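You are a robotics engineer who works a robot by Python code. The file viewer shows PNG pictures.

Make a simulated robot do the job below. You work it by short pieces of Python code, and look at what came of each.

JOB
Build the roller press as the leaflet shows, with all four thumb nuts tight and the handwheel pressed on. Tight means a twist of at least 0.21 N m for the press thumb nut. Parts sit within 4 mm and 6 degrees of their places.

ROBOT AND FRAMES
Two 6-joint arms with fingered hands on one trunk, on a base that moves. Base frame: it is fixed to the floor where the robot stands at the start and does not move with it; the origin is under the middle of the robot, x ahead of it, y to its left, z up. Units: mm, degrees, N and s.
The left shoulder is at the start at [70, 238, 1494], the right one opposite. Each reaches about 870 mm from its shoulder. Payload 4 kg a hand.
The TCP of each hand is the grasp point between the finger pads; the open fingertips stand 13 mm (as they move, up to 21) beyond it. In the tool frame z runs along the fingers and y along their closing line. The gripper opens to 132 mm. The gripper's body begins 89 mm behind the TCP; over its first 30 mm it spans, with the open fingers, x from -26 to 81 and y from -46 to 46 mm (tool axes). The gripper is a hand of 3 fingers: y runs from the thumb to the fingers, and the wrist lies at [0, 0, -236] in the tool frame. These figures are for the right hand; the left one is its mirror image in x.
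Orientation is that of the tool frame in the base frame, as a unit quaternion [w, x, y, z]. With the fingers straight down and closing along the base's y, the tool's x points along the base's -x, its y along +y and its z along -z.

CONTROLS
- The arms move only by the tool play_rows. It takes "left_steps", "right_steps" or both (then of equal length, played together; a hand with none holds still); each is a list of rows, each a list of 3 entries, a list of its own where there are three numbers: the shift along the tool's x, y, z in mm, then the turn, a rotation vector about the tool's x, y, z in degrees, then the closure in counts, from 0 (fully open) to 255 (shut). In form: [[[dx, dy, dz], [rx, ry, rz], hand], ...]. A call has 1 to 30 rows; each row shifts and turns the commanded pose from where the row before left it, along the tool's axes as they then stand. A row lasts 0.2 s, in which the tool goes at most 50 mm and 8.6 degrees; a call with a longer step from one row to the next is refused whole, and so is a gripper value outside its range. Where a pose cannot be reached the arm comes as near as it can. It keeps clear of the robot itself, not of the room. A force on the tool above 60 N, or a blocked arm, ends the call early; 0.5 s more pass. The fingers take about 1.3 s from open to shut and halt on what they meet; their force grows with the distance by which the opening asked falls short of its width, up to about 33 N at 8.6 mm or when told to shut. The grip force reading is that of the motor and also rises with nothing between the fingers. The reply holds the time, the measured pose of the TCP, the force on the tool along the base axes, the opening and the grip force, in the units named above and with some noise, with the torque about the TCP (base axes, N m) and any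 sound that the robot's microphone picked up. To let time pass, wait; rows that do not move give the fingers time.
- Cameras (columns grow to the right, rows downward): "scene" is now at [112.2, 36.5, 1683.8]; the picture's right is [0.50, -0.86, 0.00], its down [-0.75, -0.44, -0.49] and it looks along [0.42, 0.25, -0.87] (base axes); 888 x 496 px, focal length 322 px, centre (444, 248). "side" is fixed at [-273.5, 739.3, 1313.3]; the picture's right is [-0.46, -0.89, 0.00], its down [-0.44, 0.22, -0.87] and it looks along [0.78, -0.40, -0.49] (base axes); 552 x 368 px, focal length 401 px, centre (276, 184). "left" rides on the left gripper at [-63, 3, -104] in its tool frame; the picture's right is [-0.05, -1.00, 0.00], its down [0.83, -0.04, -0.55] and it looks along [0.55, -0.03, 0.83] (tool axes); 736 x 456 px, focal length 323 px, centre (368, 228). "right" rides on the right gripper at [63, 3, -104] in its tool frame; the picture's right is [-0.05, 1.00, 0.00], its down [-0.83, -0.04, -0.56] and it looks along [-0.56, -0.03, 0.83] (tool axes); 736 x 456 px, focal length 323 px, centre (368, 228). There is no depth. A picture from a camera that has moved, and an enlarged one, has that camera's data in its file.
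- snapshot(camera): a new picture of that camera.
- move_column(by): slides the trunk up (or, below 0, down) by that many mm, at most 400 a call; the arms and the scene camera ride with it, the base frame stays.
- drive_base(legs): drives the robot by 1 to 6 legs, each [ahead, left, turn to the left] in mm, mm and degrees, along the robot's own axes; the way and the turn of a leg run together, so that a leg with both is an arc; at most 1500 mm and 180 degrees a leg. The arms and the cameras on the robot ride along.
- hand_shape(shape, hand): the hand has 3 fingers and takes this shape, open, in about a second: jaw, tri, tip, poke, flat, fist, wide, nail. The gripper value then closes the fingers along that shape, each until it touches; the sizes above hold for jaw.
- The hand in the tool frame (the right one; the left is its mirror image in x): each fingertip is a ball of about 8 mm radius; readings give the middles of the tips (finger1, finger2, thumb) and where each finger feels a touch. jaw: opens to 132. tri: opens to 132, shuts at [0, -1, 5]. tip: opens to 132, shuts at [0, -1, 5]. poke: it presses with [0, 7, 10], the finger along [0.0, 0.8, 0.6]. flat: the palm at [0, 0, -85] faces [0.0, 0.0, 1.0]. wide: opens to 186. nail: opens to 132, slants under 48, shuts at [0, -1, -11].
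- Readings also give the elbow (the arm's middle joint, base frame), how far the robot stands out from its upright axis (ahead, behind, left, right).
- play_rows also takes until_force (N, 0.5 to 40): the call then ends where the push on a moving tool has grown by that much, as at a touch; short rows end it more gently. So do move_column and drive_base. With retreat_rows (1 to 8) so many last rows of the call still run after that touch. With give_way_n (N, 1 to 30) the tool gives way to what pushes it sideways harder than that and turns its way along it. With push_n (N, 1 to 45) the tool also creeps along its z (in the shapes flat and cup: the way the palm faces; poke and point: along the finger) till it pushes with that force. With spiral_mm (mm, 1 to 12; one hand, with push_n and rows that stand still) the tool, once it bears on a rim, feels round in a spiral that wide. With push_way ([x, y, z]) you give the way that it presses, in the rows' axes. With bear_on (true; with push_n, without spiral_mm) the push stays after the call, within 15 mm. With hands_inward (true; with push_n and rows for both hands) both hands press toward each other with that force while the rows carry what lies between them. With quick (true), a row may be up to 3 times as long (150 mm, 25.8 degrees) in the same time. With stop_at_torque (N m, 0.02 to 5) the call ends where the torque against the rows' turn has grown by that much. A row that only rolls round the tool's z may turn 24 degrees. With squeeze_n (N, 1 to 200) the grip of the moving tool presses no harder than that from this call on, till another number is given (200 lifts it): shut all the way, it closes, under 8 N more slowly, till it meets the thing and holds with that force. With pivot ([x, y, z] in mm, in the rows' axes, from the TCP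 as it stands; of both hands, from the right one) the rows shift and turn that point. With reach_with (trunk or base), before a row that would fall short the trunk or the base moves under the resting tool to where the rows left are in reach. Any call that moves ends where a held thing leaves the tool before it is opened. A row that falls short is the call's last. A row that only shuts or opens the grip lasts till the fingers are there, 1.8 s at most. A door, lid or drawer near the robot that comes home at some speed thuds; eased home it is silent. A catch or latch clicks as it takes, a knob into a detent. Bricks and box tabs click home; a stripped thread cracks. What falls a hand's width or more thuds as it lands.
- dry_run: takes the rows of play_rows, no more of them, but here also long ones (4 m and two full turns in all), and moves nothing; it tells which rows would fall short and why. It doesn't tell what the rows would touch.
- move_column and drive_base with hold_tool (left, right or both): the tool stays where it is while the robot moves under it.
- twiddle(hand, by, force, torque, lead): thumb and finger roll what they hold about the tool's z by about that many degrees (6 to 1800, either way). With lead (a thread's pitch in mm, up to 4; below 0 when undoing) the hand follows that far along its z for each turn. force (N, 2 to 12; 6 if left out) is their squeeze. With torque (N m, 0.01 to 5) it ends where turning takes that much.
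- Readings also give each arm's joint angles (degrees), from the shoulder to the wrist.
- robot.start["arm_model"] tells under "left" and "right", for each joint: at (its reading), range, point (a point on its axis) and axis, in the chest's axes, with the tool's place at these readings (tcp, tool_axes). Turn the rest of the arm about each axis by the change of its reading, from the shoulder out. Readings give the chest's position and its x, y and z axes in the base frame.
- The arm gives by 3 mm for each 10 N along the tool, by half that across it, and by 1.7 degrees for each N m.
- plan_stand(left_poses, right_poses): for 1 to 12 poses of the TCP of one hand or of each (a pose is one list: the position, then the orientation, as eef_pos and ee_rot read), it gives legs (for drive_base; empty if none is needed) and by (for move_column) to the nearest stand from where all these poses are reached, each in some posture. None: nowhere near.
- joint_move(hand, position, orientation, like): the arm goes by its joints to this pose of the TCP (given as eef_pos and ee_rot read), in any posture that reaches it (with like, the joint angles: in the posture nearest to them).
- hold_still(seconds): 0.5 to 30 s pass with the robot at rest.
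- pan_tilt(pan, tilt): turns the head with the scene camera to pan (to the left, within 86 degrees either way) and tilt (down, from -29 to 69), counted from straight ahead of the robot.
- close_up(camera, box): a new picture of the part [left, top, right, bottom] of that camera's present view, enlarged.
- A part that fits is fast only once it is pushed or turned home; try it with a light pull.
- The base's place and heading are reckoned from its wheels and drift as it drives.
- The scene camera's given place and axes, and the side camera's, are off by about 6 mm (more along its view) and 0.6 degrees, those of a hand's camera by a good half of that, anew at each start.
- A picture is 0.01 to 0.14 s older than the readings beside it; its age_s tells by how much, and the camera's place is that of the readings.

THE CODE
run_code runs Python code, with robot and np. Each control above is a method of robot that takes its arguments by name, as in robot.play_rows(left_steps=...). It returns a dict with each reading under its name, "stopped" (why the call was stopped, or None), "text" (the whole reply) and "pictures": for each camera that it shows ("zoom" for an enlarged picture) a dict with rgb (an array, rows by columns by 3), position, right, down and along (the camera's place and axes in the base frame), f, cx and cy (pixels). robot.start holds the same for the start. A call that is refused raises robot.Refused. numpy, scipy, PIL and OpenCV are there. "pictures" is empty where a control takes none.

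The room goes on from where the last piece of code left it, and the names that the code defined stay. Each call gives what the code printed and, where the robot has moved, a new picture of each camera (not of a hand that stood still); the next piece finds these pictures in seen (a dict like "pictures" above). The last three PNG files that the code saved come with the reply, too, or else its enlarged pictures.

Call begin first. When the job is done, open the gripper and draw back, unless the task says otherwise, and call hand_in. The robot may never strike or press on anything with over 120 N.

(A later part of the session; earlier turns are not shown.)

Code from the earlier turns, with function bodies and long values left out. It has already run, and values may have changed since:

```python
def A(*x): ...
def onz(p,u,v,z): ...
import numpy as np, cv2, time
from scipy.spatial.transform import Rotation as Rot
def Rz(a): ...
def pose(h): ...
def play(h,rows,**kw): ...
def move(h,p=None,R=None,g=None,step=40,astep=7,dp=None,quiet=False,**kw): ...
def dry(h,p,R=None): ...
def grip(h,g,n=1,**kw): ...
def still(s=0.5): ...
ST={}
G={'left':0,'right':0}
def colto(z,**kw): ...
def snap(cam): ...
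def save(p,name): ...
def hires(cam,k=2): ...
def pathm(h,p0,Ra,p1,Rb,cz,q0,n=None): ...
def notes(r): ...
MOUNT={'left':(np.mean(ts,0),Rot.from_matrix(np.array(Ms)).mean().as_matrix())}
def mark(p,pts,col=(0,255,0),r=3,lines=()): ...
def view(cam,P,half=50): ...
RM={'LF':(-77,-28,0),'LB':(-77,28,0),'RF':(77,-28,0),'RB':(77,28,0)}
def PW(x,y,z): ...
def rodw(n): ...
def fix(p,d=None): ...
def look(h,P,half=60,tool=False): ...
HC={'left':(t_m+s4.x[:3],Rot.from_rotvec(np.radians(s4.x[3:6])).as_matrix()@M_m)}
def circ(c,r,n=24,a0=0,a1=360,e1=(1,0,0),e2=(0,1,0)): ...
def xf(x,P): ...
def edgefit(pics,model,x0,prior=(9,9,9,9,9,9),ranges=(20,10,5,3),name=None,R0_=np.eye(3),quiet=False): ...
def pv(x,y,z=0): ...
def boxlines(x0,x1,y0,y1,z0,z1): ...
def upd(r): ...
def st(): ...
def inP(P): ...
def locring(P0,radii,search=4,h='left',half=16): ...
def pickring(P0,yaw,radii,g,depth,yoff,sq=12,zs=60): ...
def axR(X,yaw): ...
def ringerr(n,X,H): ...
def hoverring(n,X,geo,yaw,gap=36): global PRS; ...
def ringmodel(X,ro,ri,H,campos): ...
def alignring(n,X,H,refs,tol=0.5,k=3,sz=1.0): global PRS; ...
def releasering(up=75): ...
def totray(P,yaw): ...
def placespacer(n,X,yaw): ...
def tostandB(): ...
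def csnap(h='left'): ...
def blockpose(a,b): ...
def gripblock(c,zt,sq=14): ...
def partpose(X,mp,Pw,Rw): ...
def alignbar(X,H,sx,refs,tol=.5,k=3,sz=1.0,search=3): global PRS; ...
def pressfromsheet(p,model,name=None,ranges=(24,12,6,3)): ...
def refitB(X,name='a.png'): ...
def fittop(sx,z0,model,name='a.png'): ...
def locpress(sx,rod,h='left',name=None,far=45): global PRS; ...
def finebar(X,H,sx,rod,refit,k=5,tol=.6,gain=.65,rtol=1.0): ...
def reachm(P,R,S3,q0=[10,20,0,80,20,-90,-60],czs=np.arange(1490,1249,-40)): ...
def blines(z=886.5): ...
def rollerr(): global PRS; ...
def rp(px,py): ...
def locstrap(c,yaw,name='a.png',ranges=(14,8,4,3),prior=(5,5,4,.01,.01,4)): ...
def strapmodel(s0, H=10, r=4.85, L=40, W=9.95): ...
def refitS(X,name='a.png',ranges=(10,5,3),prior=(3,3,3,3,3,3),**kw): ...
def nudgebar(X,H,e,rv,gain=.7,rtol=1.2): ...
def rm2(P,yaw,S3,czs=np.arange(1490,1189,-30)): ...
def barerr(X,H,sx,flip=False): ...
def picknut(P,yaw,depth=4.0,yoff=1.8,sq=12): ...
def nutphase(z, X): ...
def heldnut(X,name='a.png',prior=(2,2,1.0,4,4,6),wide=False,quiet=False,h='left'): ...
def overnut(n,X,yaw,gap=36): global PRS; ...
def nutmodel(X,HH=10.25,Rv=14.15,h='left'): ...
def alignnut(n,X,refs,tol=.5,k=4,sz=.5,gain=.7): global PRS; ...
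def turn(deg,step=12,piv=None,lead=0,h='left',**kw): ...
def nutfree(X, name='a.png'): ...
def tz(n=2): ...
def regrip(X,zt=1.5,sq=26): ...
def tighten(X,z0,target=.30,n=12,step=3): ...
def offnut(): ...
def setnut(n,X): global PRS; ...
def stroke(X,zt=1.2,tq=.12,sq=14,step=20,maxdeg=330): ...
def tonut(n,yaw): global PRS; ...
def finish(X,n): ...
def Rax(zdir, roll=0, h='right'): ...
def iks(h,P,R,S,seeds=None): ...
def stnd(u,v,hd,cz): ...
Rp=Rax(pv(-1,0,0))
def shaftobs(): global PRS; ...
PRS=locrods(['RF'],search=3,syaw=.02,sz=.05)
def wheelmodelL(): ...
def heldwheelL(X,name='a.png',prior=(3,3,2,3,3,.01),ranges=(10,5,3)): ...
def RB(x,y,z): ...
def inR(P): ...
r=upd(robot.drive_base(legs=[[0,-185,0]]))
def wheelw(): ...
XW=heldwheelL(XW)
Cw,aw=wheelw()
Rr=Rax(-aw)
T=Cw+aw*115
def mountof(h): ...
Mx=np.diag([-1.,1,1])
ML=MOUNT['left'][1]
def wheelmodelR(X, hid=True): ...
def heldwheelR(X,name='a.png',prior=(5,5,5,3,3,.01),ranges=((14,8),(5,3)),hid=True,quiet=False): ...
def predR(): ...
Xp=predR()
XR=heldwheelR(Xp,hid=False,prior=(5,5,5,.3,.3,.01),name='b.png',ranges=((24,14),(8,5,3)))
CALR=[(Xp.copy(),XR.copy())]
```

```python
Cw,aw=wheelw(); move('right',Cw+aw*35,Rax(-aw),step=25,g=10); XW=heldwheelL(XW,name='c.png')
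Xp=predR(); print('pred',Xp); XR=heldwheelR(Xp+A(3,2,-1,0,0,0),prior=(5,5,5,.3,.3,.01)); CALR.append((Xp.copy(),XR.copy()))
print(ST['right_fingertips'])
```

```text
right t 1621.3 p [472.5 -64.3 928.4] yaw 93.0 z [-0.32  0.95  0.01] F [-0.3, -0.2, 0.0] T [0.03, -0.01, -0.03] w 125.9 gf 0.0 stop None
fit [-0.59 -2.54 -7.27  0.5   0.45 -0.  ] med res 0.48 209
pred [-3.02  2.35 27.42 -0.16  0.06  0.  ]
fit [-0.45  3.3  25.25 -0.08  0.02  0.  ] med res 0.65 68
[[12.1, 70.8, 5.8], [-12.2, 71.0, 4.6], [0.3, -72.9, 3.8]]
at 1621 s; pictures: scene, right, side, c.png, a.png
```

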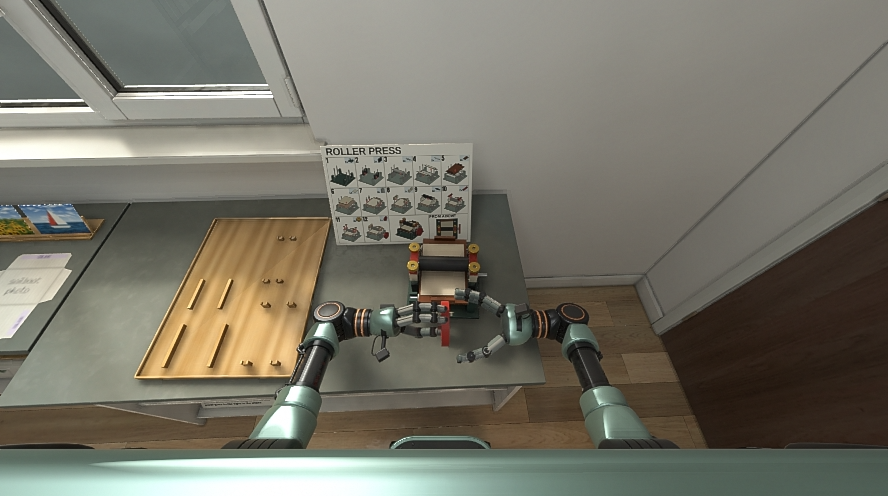

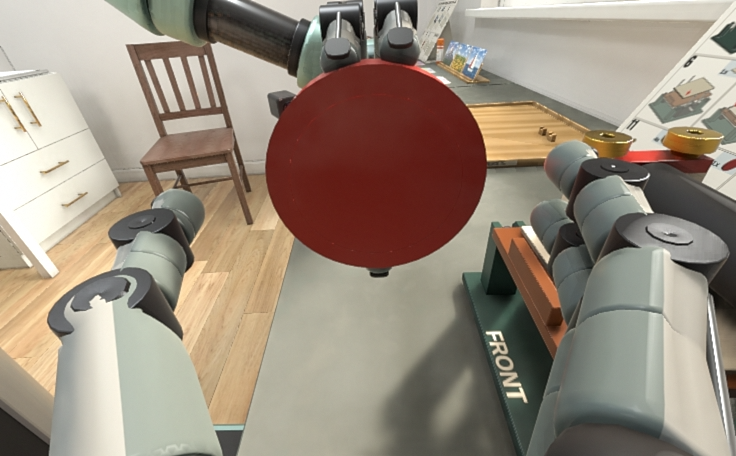

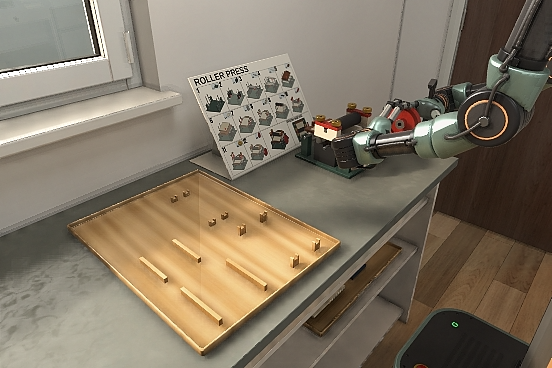

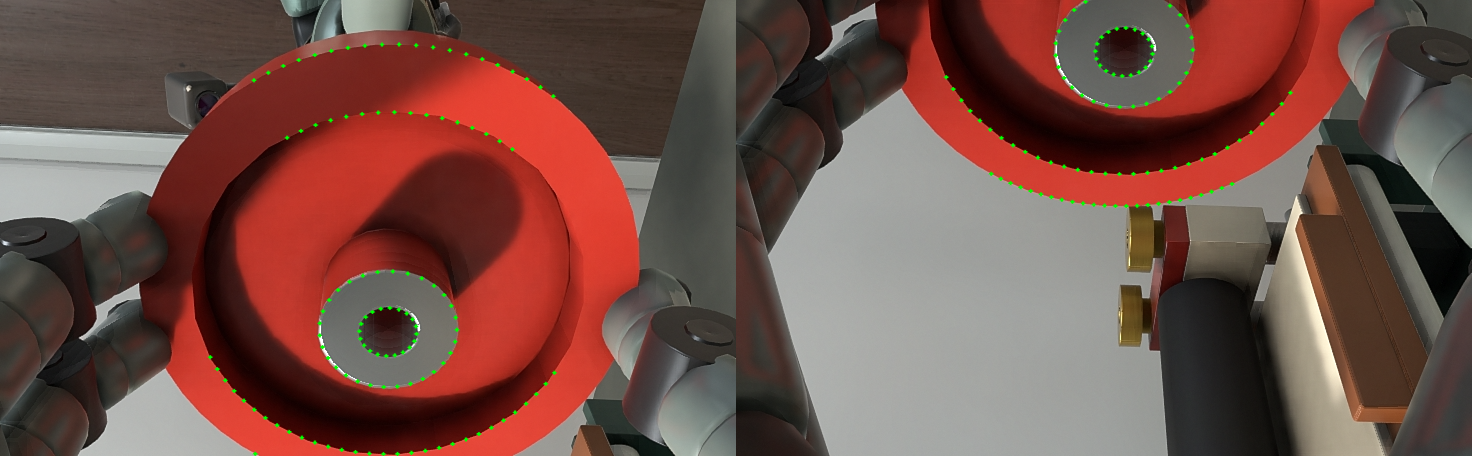

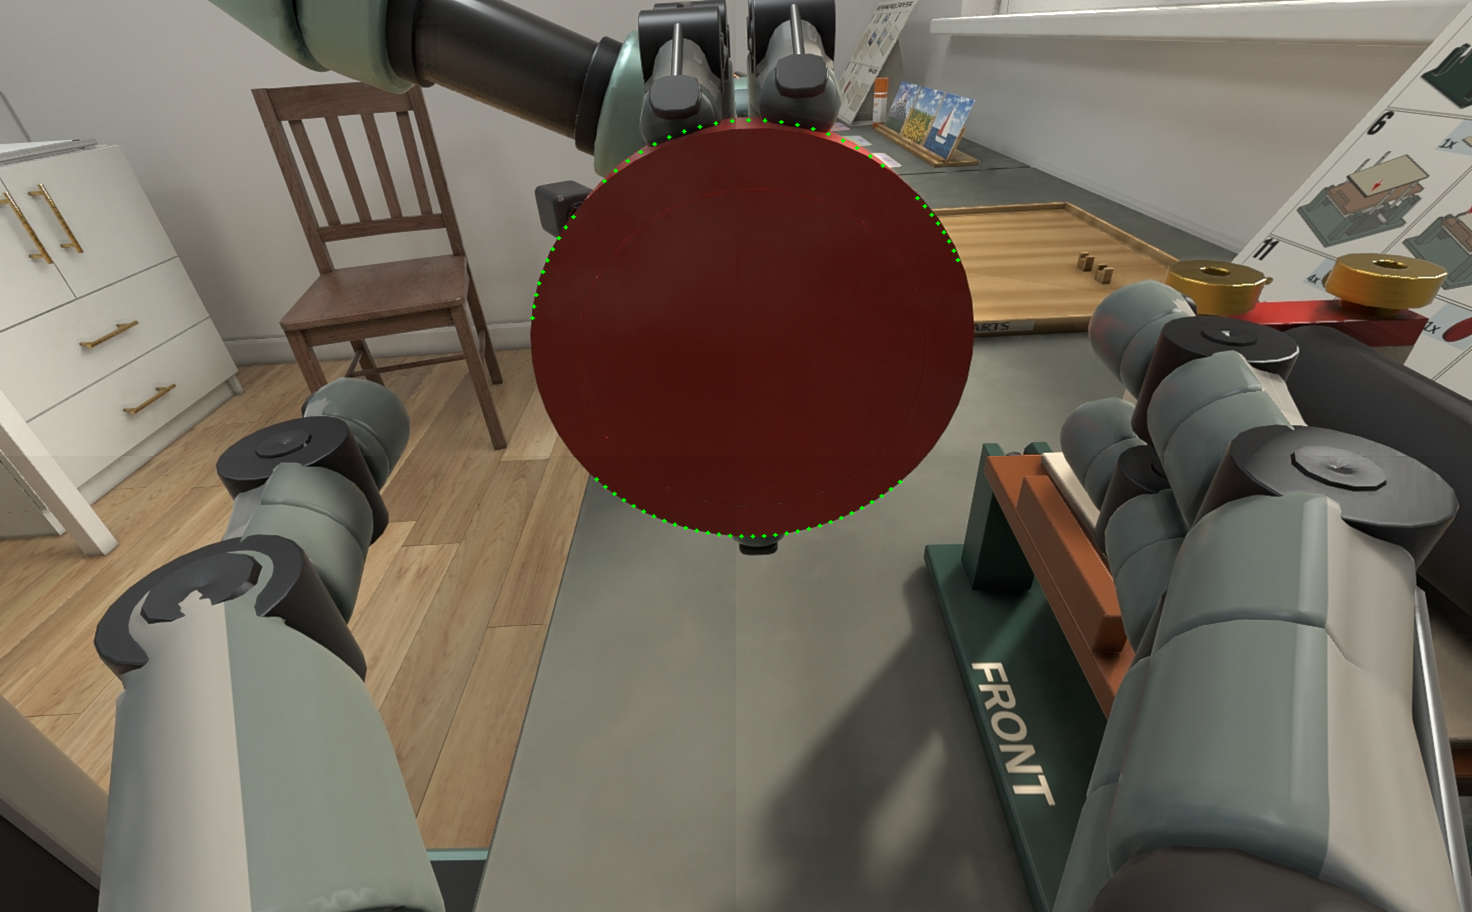

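```python
HC['right']=(MOUNT['right'][0]+A(-2.8,-1.4,1.9),MOUNT['right'][1].copy())
XR=heldwheelR(Xp,prior=(5,5,5,.3,.3,.01))
tr,Rr=pose('right'); d=XR[:3]-A(0,-.5,-3); move('right',tr+Rr@d,Rr,step=8,g=30,until_force=4)
XW=heldwheelL(XW,name='c.png'); Xp=predR(); print('pred',Xp); XR=heldwheelR(Xp,prior=(5,5,5,.3,.3,.01)); CALR.append((Xp.copy(),XR.copy())); print(ST['right_fingertips'])
save(view('scene',wheelw()[0],90),'b.png')
```

```text
fit [-3.25  1.9  27.14 -0.07  0.02  0.  ] med res 0.65 68
right t 1622.9 p [465.6 -33.7 925. ] yaw 91.2 z [-0.32  0.95  0.01] F [-0.3, 0.4, -0.7] T [-0.01, -0.01, 0.01] w 115.7 gf 0.1 stop None
fit [-0.6  -2.55 -7.25  0.46  0.5  -0.  ] med res 0.50 209
pred [ 0.71 -0.84 -3.46 -0.1  -0.02  0.  ]
fit [ 0.48 -0.48 -3.85  0.08  0.02 -0.  ] med res 0.85 68
[[11.8, 65.6, 5.1], [-11.9, 65.8, 5.3], [0.1, -67.0, 3.8]]
at 1623 s; pictures: scene, right, side, c.png, a.png, b.png
```

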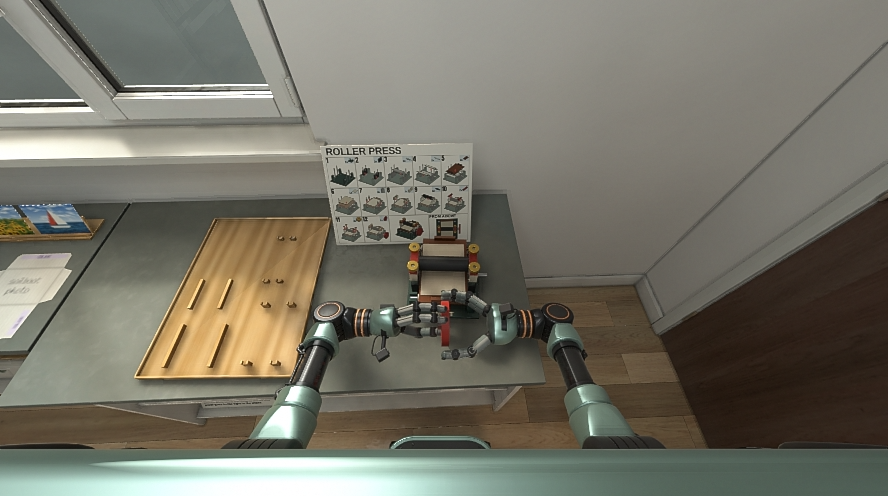

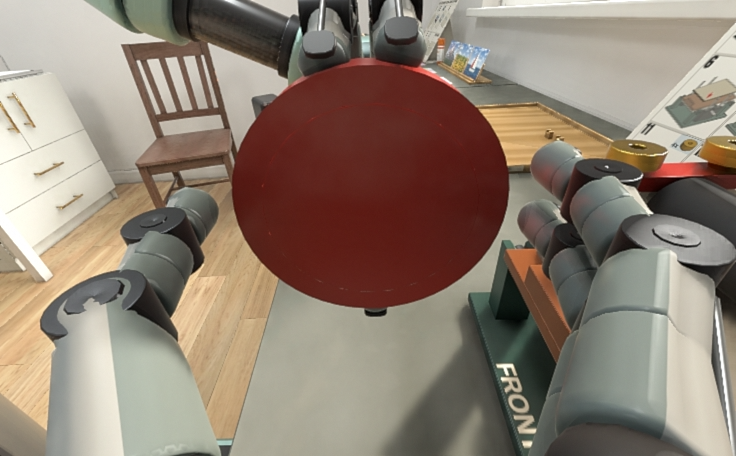

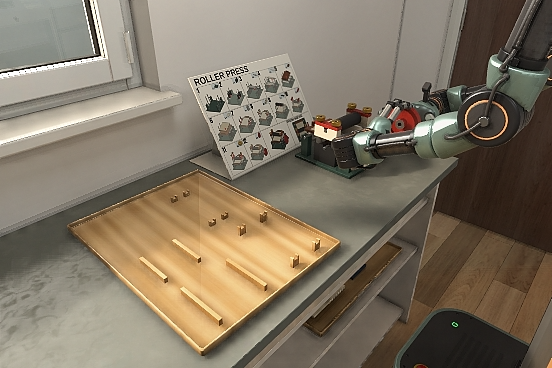

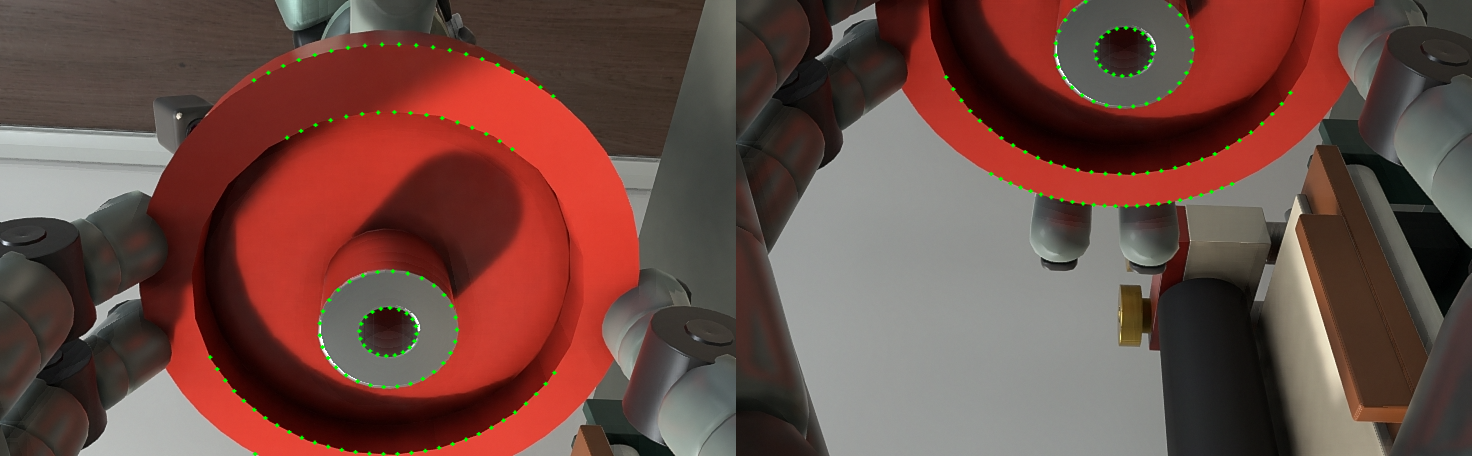

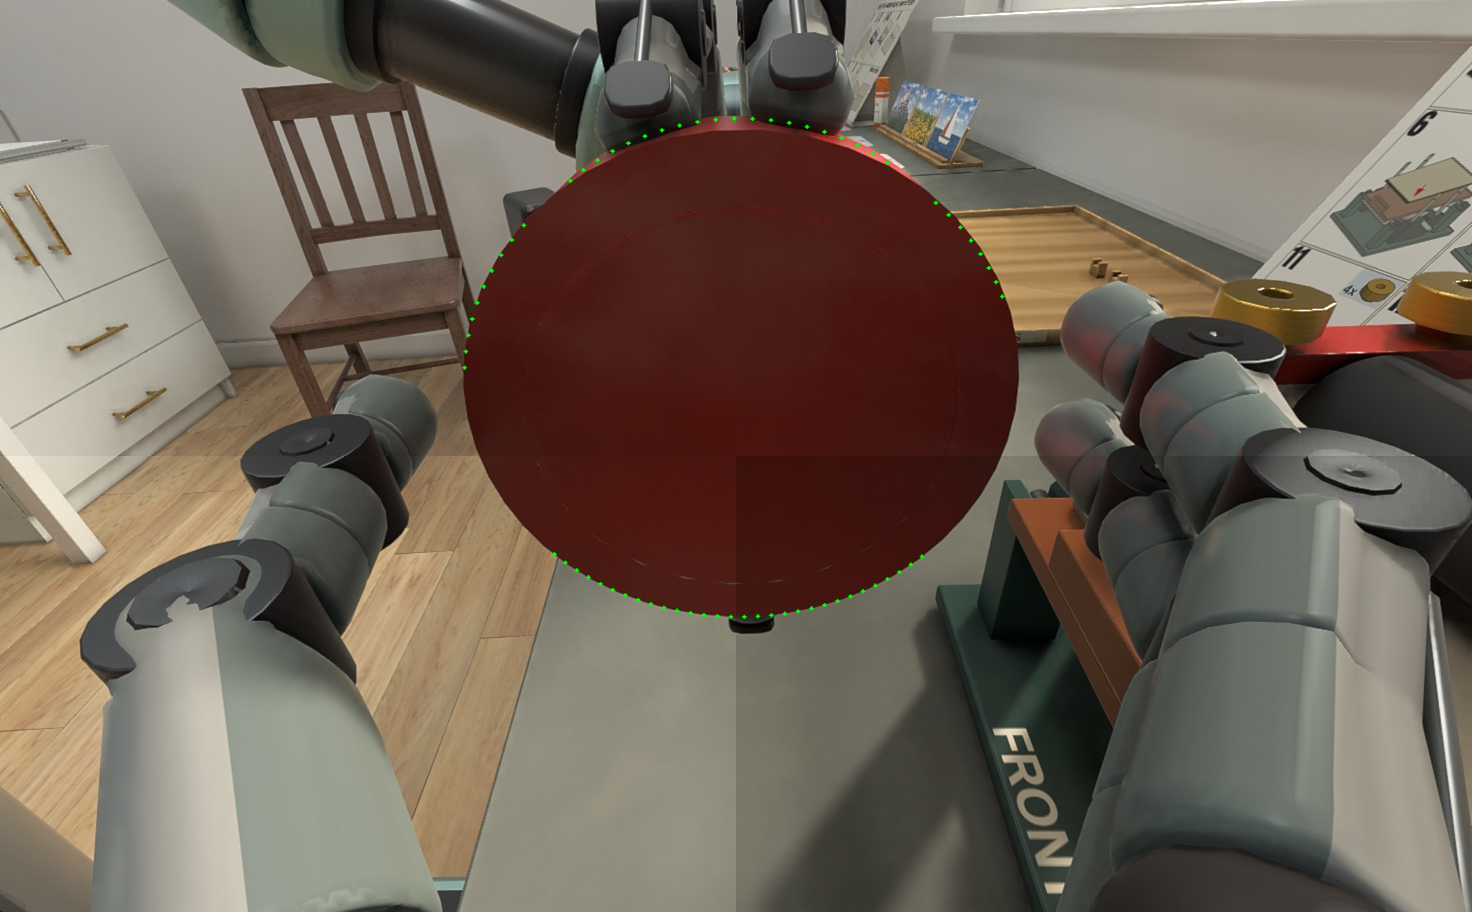

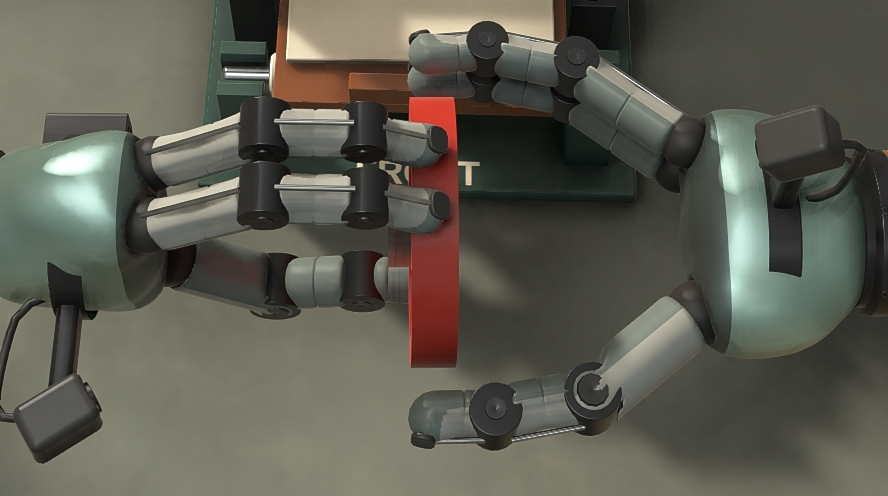

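```python
def str_():
    print('  R t',ST['t'],'w',ST['right_width'],'gf',ST['right_grip_force'],'P',inP(pose('right')[0]).round(1),'F',(Rz(PRS[3]-90).T@A(*ST['right_wrist_force'])).round(1),'T',(Rz(PRS[3]-90).T@A(*ST['right_ft_torque'])).round(2),'tips',ST['right_fingertips'],'touch',ST.get('right_touch'))
ST.pop('right_touch',None)
r=play('right',[[[0,0,0],[0,0,0],255]]*2,squeeze_n=20); notes(r); still(.5); str_(); st()
XW=heldwheelL(XW,name='c.png'); XR=heldwheelR(XR,prior=(5,5,5,1,1,.01))
```

```text
R t 1625.5 w 82.0 gf 20.2 P [  20.3 -184.5  924.8] F [-0.1  1.5  0.8] T [ 0.03 -0.02 -0.01] tips [[11.5, 48.1, 5.2], [-12.0, 49.6, 5.2], [-0.7, -52.0, 3.2]] touch [[9.7, 43.5, 5.2], [-9.4, 46.6, 5.4], [2.3, -46.7, 2.5]]
  t 1625.5 w 79.6 gf 17.9 z 928.5 F [-1.0, -2.0, -1.3] tips [[-12.4, 46.1, 6.3], [12.3, 48.5, 4.7], [1.0, -53.7, 4.5]] touch [[-10.8, 41.0, 5.4], [9.3, 42.4, 5.3], [-1.0, -48.6, 3.2]]
fit [-0.64 -2.49 -7.23  0.49  0.15 -0.  ] med res 0.49 211
fit [ 0.84 -0.8  -4.28 -0.01  0.33 -0.  ] med res 0.44 68
at 1626 s; pictures: scene, right, side, c.png, a.png
```

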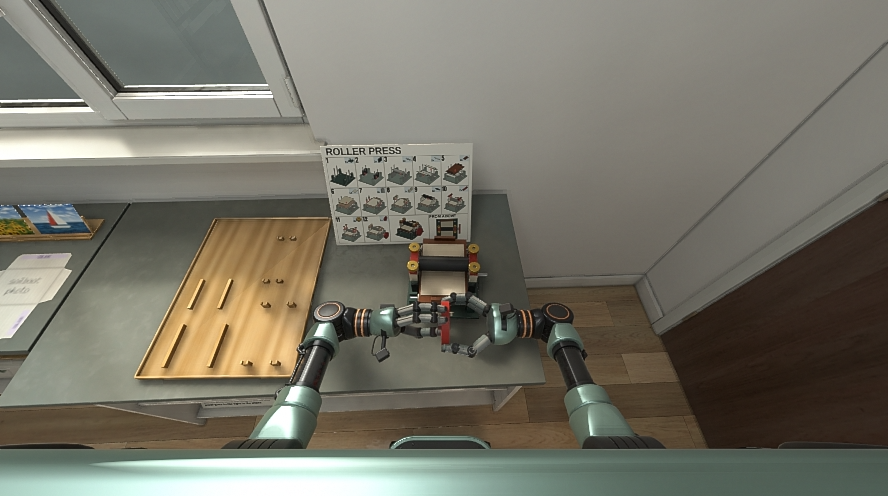

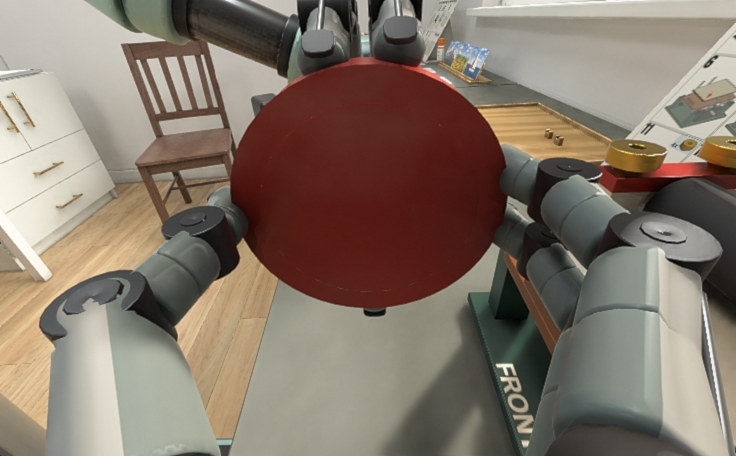

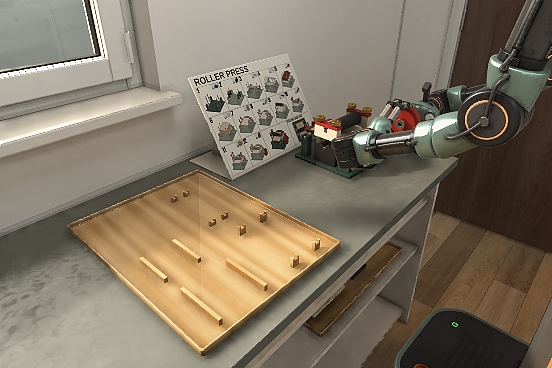

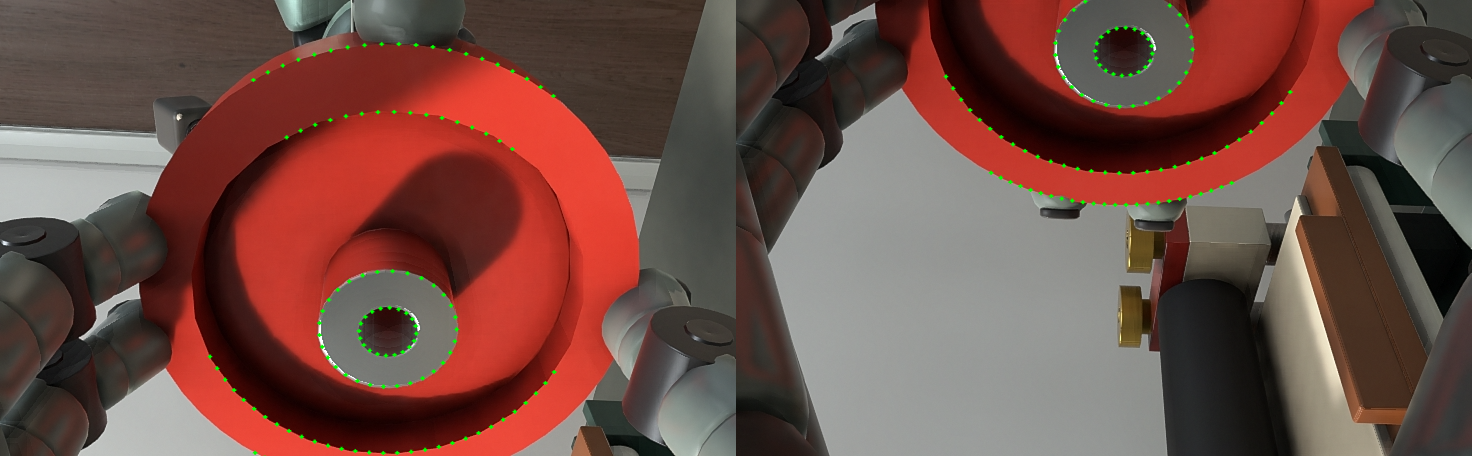

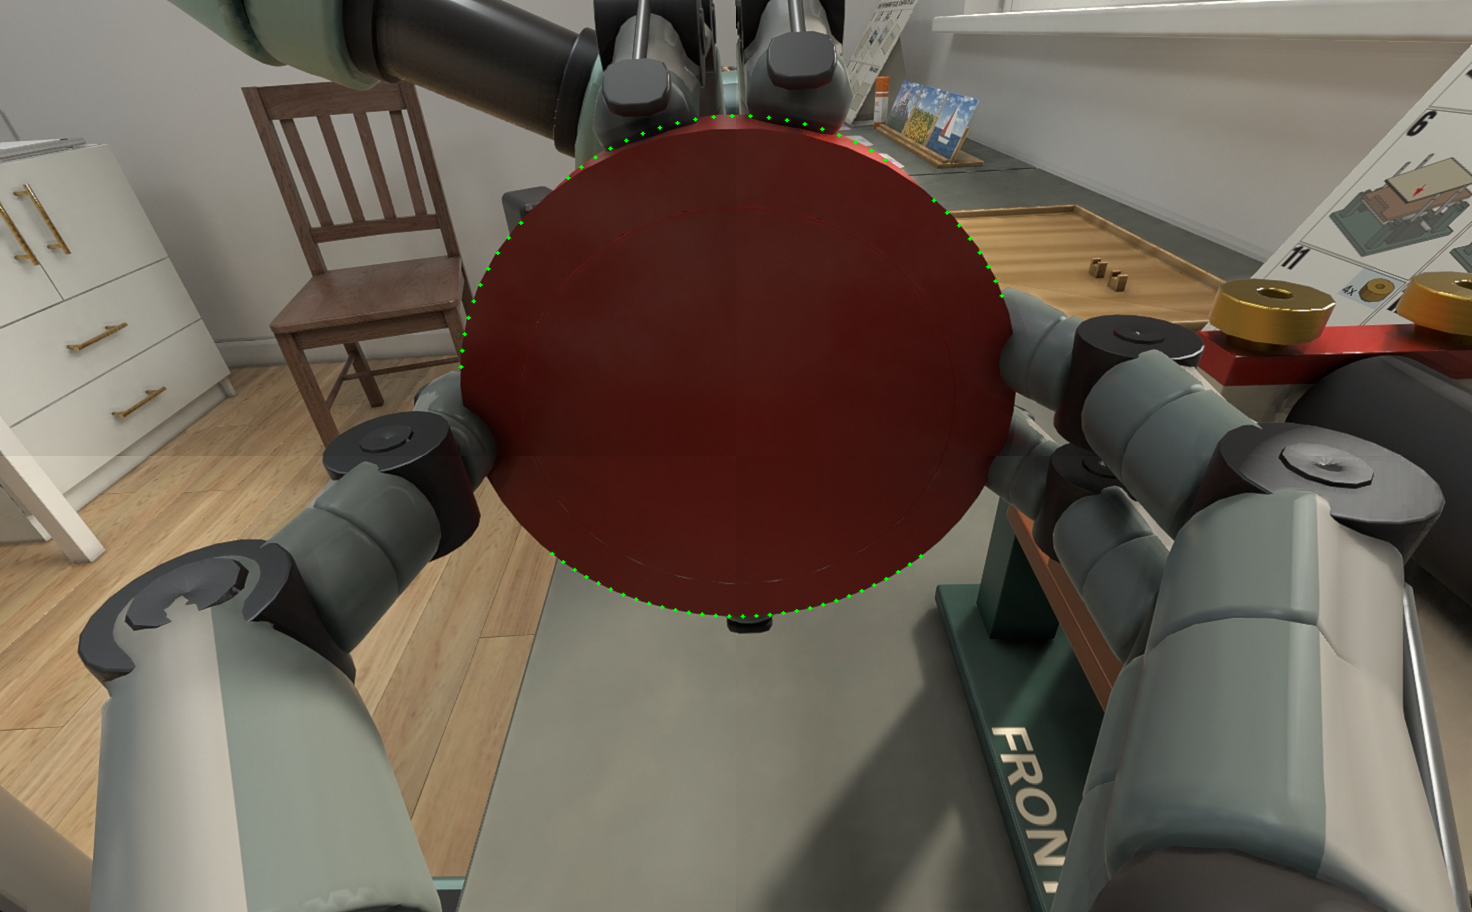

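```python
grip('left',25); XW=heldwheelL(XW,name='c.png'); print('pred',predR()); XR=heldwheelR(XR,prior=(5,5,5,2,2,.01)); str_()
t,R=pose('left'); move('left',t-R[:,2]*70,step=20); still(1); XR=heldwheelR(XR,prior=(5,5,5,2,2,.01)); str_()
```

```text
left t 1627.7 p [462.6 -22.3 927.2] yaw -162.0 z [ 0.31 -0.95  0.  ] F [-0.5, 0.4, -0.1] T [0.02, -0.01, -0.01] w 117.7 gf 0.1 stop None
fit [-1.46 -2.84 -7.57  0.86  0.14 -0.  ] med res 0.49 214
pred [-0.54 -0.54 -4.22 -0.59  0.38  0.  ]
fit [ 1.05 -1.21 -4.46 -0.07  0.5  -0.  ] med res 0.05 68
  R t 1627.7 w 81.1 gf 20.1 P [  20.4 -184.8  924.6] F [ 0.4 -0.2  0.8] T [0.   0.01 0.03] tips [[11.5, 48.1, 5.2], [-12.0, 49.6, 5.2], [-0.7, -52.0, 3.2]] touch [[9.1, 43.3, 4.7], [-8.6, 44.3, 4.5], [0.9, -47.0, 1.4]]
left t 1629.0 p [438.3  45.3 927.6] yaw -161.9 z [ 0.31 -0.95  0.  ] F [-0.3, -0.9, -0.7] T [-0.02, -0.01, 0.0] w 117.7 gf 0.0 stop None
fit [ 1.05 -1.22 -4.46 -0.07  0.53 -0.  ] med res 0.03 68
  R t 1630.0 w 81.1 gf 20.1 P [  19.6 -185.   923.4] F [ 0.5 -0.5 -0.5] T [-0.01  0.01 -0.02] tips [[11.5, 48.1, 5.2], [-12.0, 49.6, 5.2], [-0.7, -52.0, 3.2]] touch [[10.1, 43.2, 5.2], [-8.6, 44.7, 4.6], [0.6, -46.5, 2.6]]
at 1630 s; pictures: scene, right, left, side, c.png, a.png
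```

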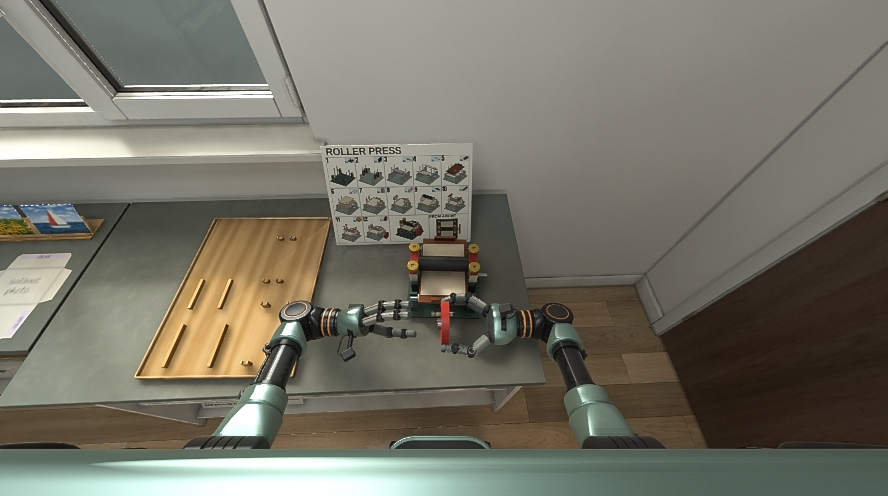

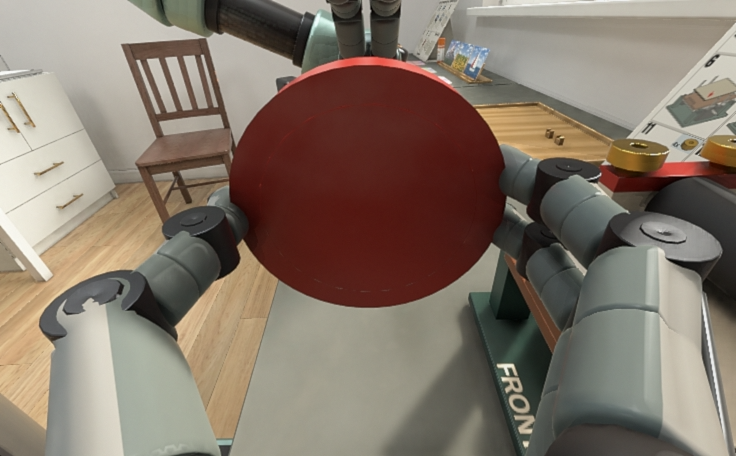

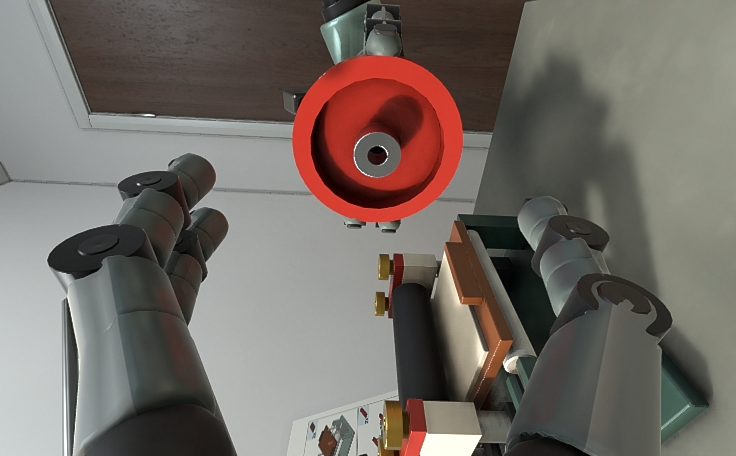

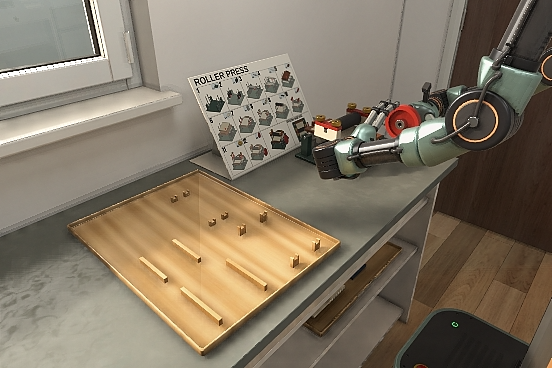

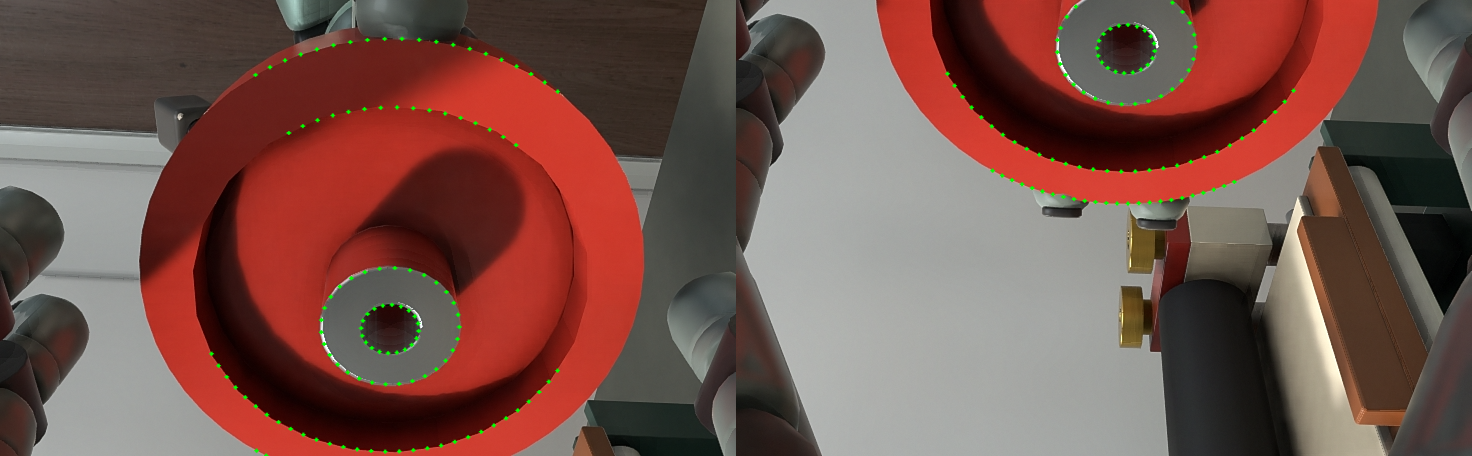

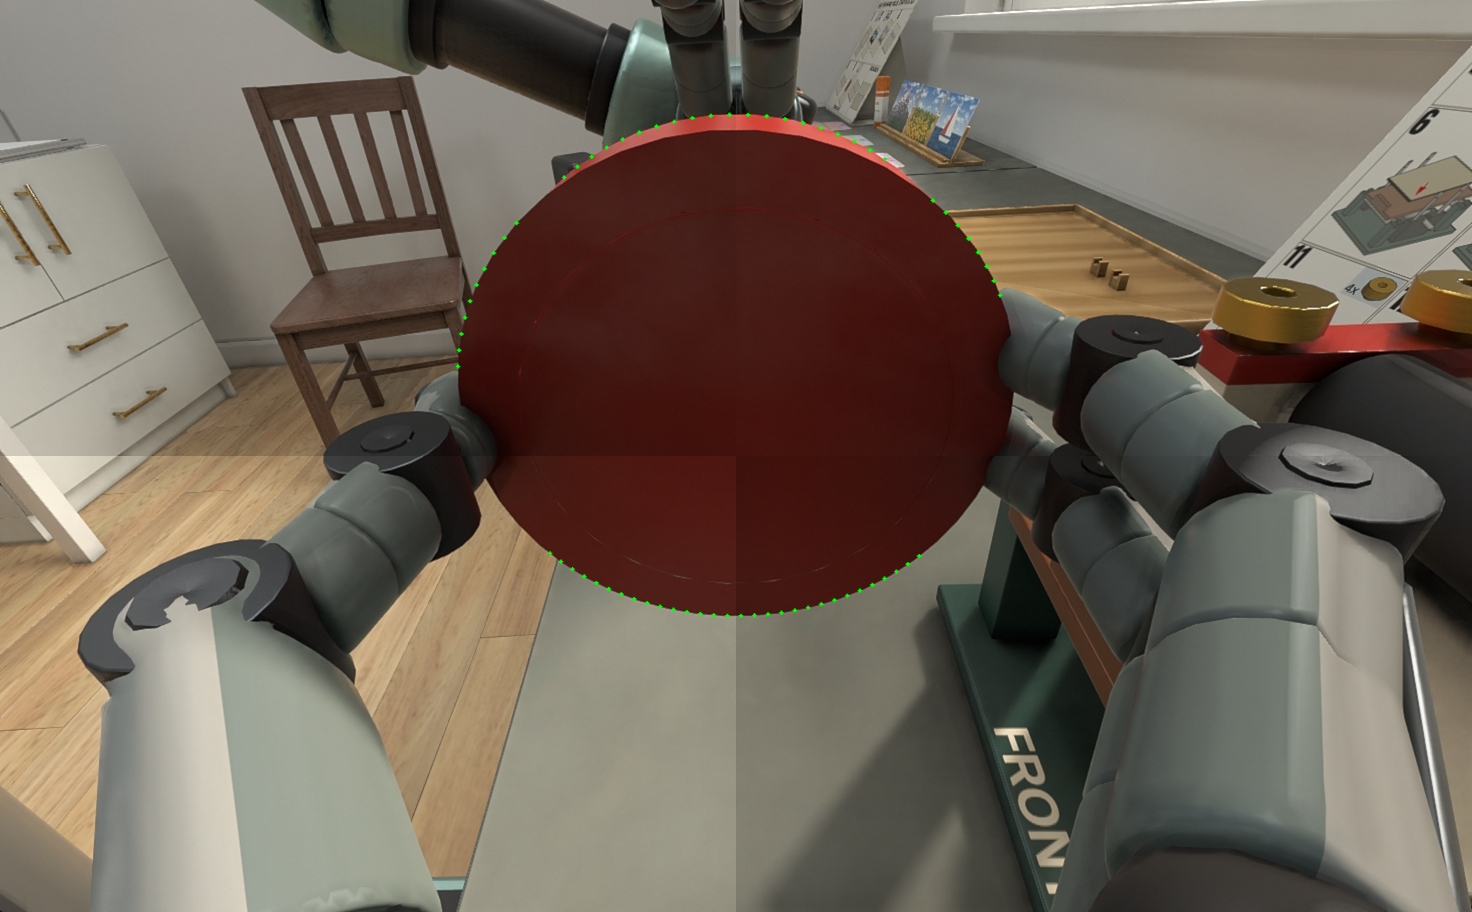

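```python
move('right',PW(175,-185,930),Rp,step=30); move('left',PW(-150,-185,930),g=255,step=30,squeeze_n=30)
colto(1215,hold_tool='both'); print(ST['chest position'],ST['left_joint angles'],ST['right_joint angles'])
print(dry('right',PW(175,0,965),Rp))
move('right',PW(175,0,965),Rp,step=30); XR=heldwheelR(XR,prior=(5,5,5,2,2,.01),name=None); str_()
p=fix(hires('right',2)); save(mark(p,[rodw(n)+A(0,0,2.8) for n in RM]+[PW(122,0,820)],r=5,lines=boxlines(67,87,-40,40,776,832.4)+boxlines(67,87,-40,40,855,896.5)+boxlines(-99.5,99.5,-103,103,766,776)),'a.png')
```

```text
right t 1631.7 p [ 513.2 -182.4  932.5] yaw 98.8 z [-0.3   0.95  0.  ] F [0.0, -0.5, -1.7] T [0.0, -0.02, 0.04] w 81.0 gf 19.9 stop None
left t 1632.7 p [412.  128.4 929.8] yaw -161.9 z [ 0.31 -0.95  0.  ] F [0.4, -0.1, 0.3] T [-0.01, 0.05, -0.04] w 98.1 gf 0.0 stop None
[93.8, -144.7, 1214.5] [-5.7, 32.2, 0.0, 99.8, 121.9, -85.0, -87.5] [-7.0, 34.5, 0.0, 100.1, 124.3, -83.6, 1.2]
every row is in reach
right fingertips at the last pose, as now bent (base frame): [[733.0, -106.0, 977.0], [735.0, -105.0, 953.0], [638.0, -137.0, 965.0]]
right t 1638.3 p [ 688.7 -125.3  962.7] yaw -180.0 z [-0.3   0.95  0.  ] F [0.1, 0.4, -1.8] T [0.01, 0.03, -0.01] w 81.2 gf 20.2 stop None
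fit [-0.99 -0.87 -6.62  0.04  5.07 -0.  ] med res 1.42 68
  R t 1638.3 w 81.2 gf 20.2 P [174.9   0.3 962.7] F [-0.4  0.2 -1.8] T [-0.03  0.02 -0.01] tips [[11.5, 48.1, 5.2], [-12.0, 49.6, 5.2], [-0.7, -52.0, 3.2]] touch [[9.9, 43.1, 4.7], [-8.8, 44.7, 5.6], [1.3, -47.0, 2.2]]
at 1638 s; pictures: scene, right, left, side, a.png
```

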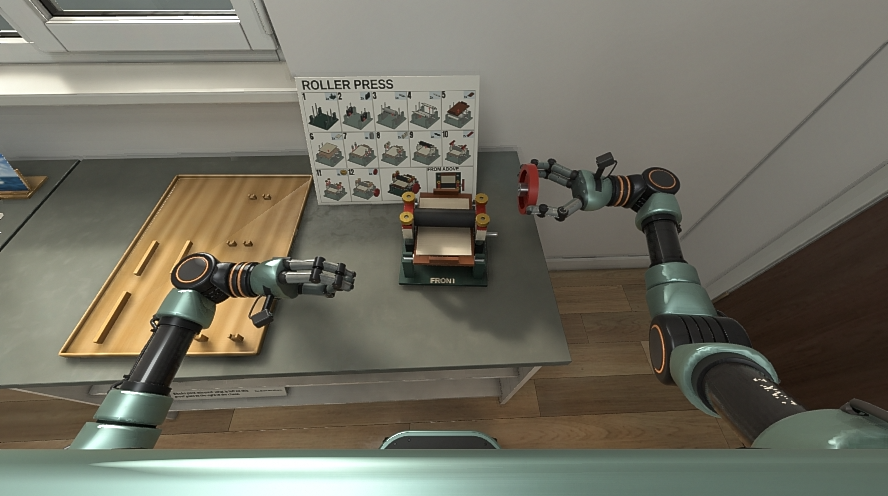

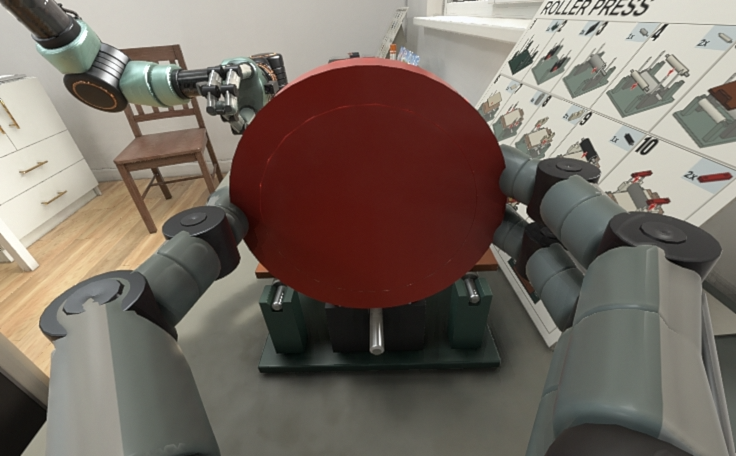

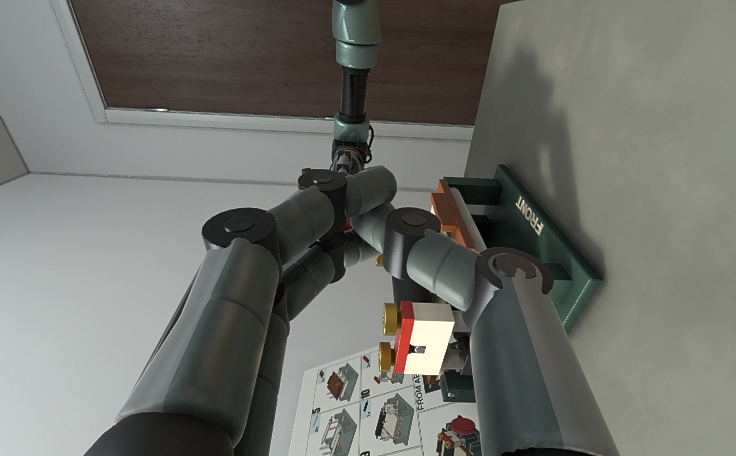

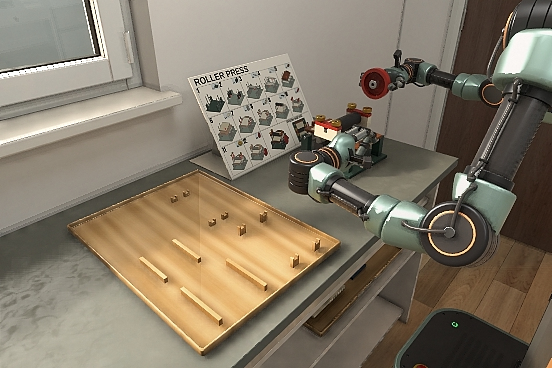

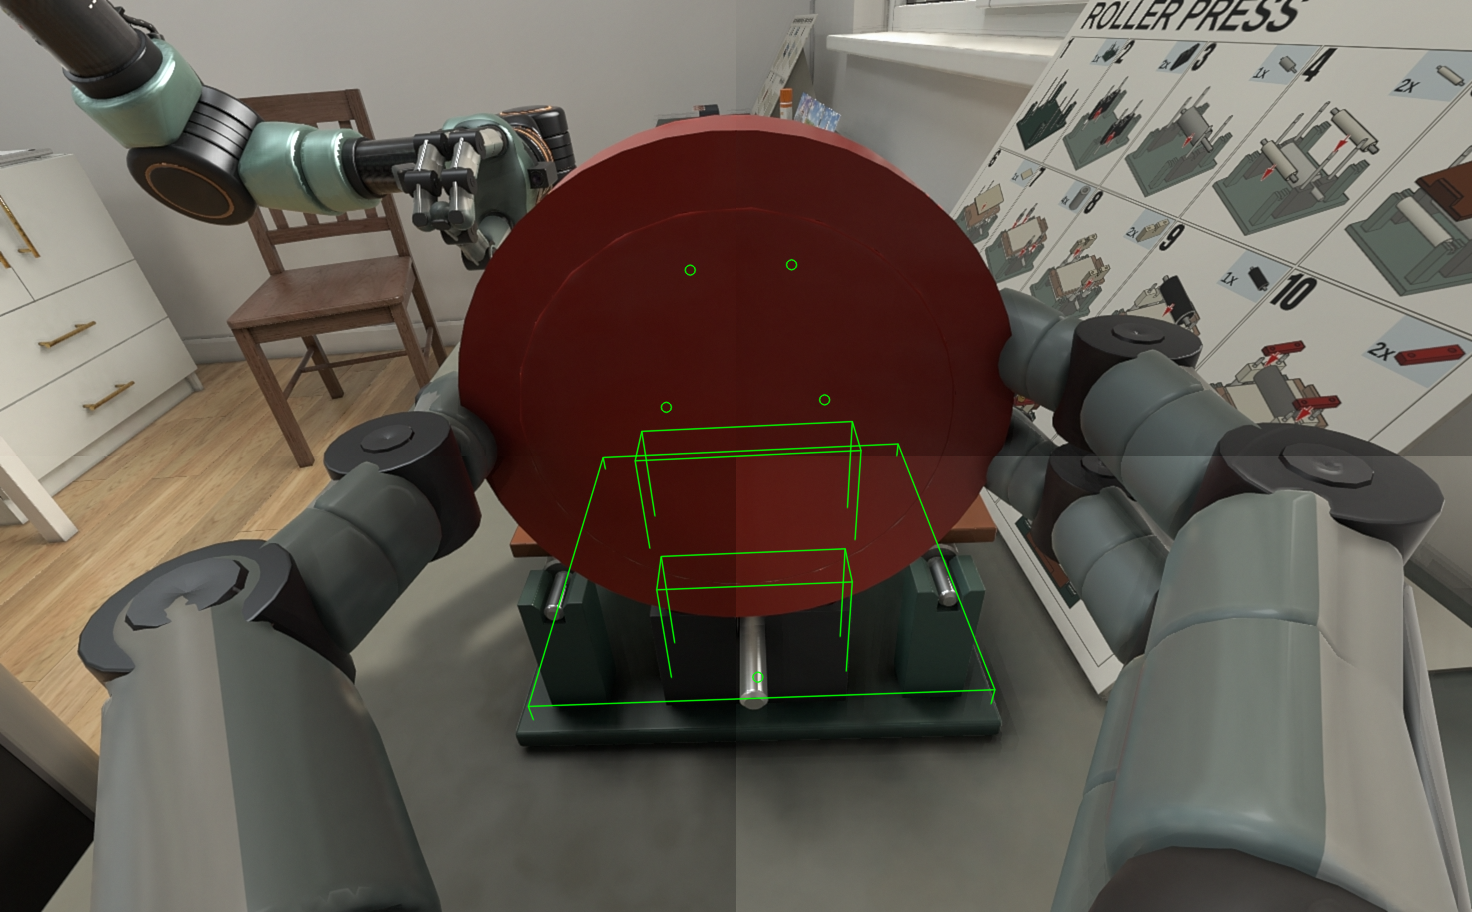

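```python
XR=A(1.05,-1.22,-4.46,-.07,.53,0)
a=onz(p,518,730,776); b=onz(p,1000,716,776); s_=onz(p,753,699,821); print(inP(a),inP(b),inP(s_),np.linalg.norm(a-b))
dy=np.degrees(np.arctan2((b-a)[1],(b-a)[0])); print(dy)
PRS0=PRS.copy(); PRS[3]=dy; PRS[:2]+=((a+b)/2-PW(99.5,0,776))[:2]; print(PRS,inP(s_))
z=look('right',PW(110,0,810),40); save(mark(z,[PW(122,0,820)],r=3,lines=boxlines(67,87,-40,40,776,832.4)+boxlines(-99.5,99.5,-103,103,766,776)+[circ(PW(122,0,820),3.5,24,0,359,pv(0,1,0),(0,0,1))[:,:3]]),'b.png')
OBS=[(fix(hires('right',2)),PRS.copy())]
Rp=Rax(pv(-1,0,0))
move('right',PW(185,0,900),Rp,step=20); move('right',PW(180,0,823),Rp,step=20,until_force=5); print(ST['chest position'],ST['right_joint angles']); str_()
p=fix(hires('right',2)); save(mark(p,[rodw(n)+A(0,0,2.8) for n in RM]+[PW(122,0,820)],r=5,lines=boxlines(67,87,-40,40,776,832.4)+boxlines(67,87,-40,40,855,896.5)+boxlines(-99.5,99.5,-103,103,766,776)),'a.png')
save(view('scene',PW(130,0,820),60),'c.png')
```

```text
[ 111.02 -104.46  776.04] [112.3  100.82 776.04] [132.04  -2.06 821.04] 205.28475726063306
17.298247566491955
[637.96  29.33 909.16  17.3 ] [119.88  -0.12 821.04]
right t 1639.4 p [ 692.3 -148.5  901.5] yaw 143.8 z [-0.3   0.95  0.  ] F [0.1, -1.1, -2.0] T [-0.02, -0.02, 0.02] w 81.2 gf 19.7 stop None
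  >> right hand out of reach, approached as far as the arm can: row 3 (row 3: the arm is stretched; short by 14.0 mm and 0.0 degrees)
right t 1641.9 p [ 694.2 -144.7  857.9] yaw 53.7 z [-0.3   0.95  0.  ] F [-0.4, 0.1, -1.8] T [-0.04, -0.02, -0.01] w 81.1 gf 20.4 stop None
[93.7, -143.4, 1214.1] [49.3, 17.1, 0.0, 9.7, 93.4, -106.1, -30.5]
  R t 1641.9 w 81.1 gf 20.4 P [182.9   2.  857.9] F [-0.2 -0.4 -1.8] T [ 0.01 -0.04 -0.01] tips [[11.5, 48.1, 5.2], [-12.0, 49.6, 5.2], [-0.7, -52.0, 3.2]] touch [[9.9, 43.2, 4.1], [-9.1, 45.1, 4.5], [1.1, -47.4, 2.2]]
at 1642 s; pictures: scene, right, side, b.png, a.png, c.png
```

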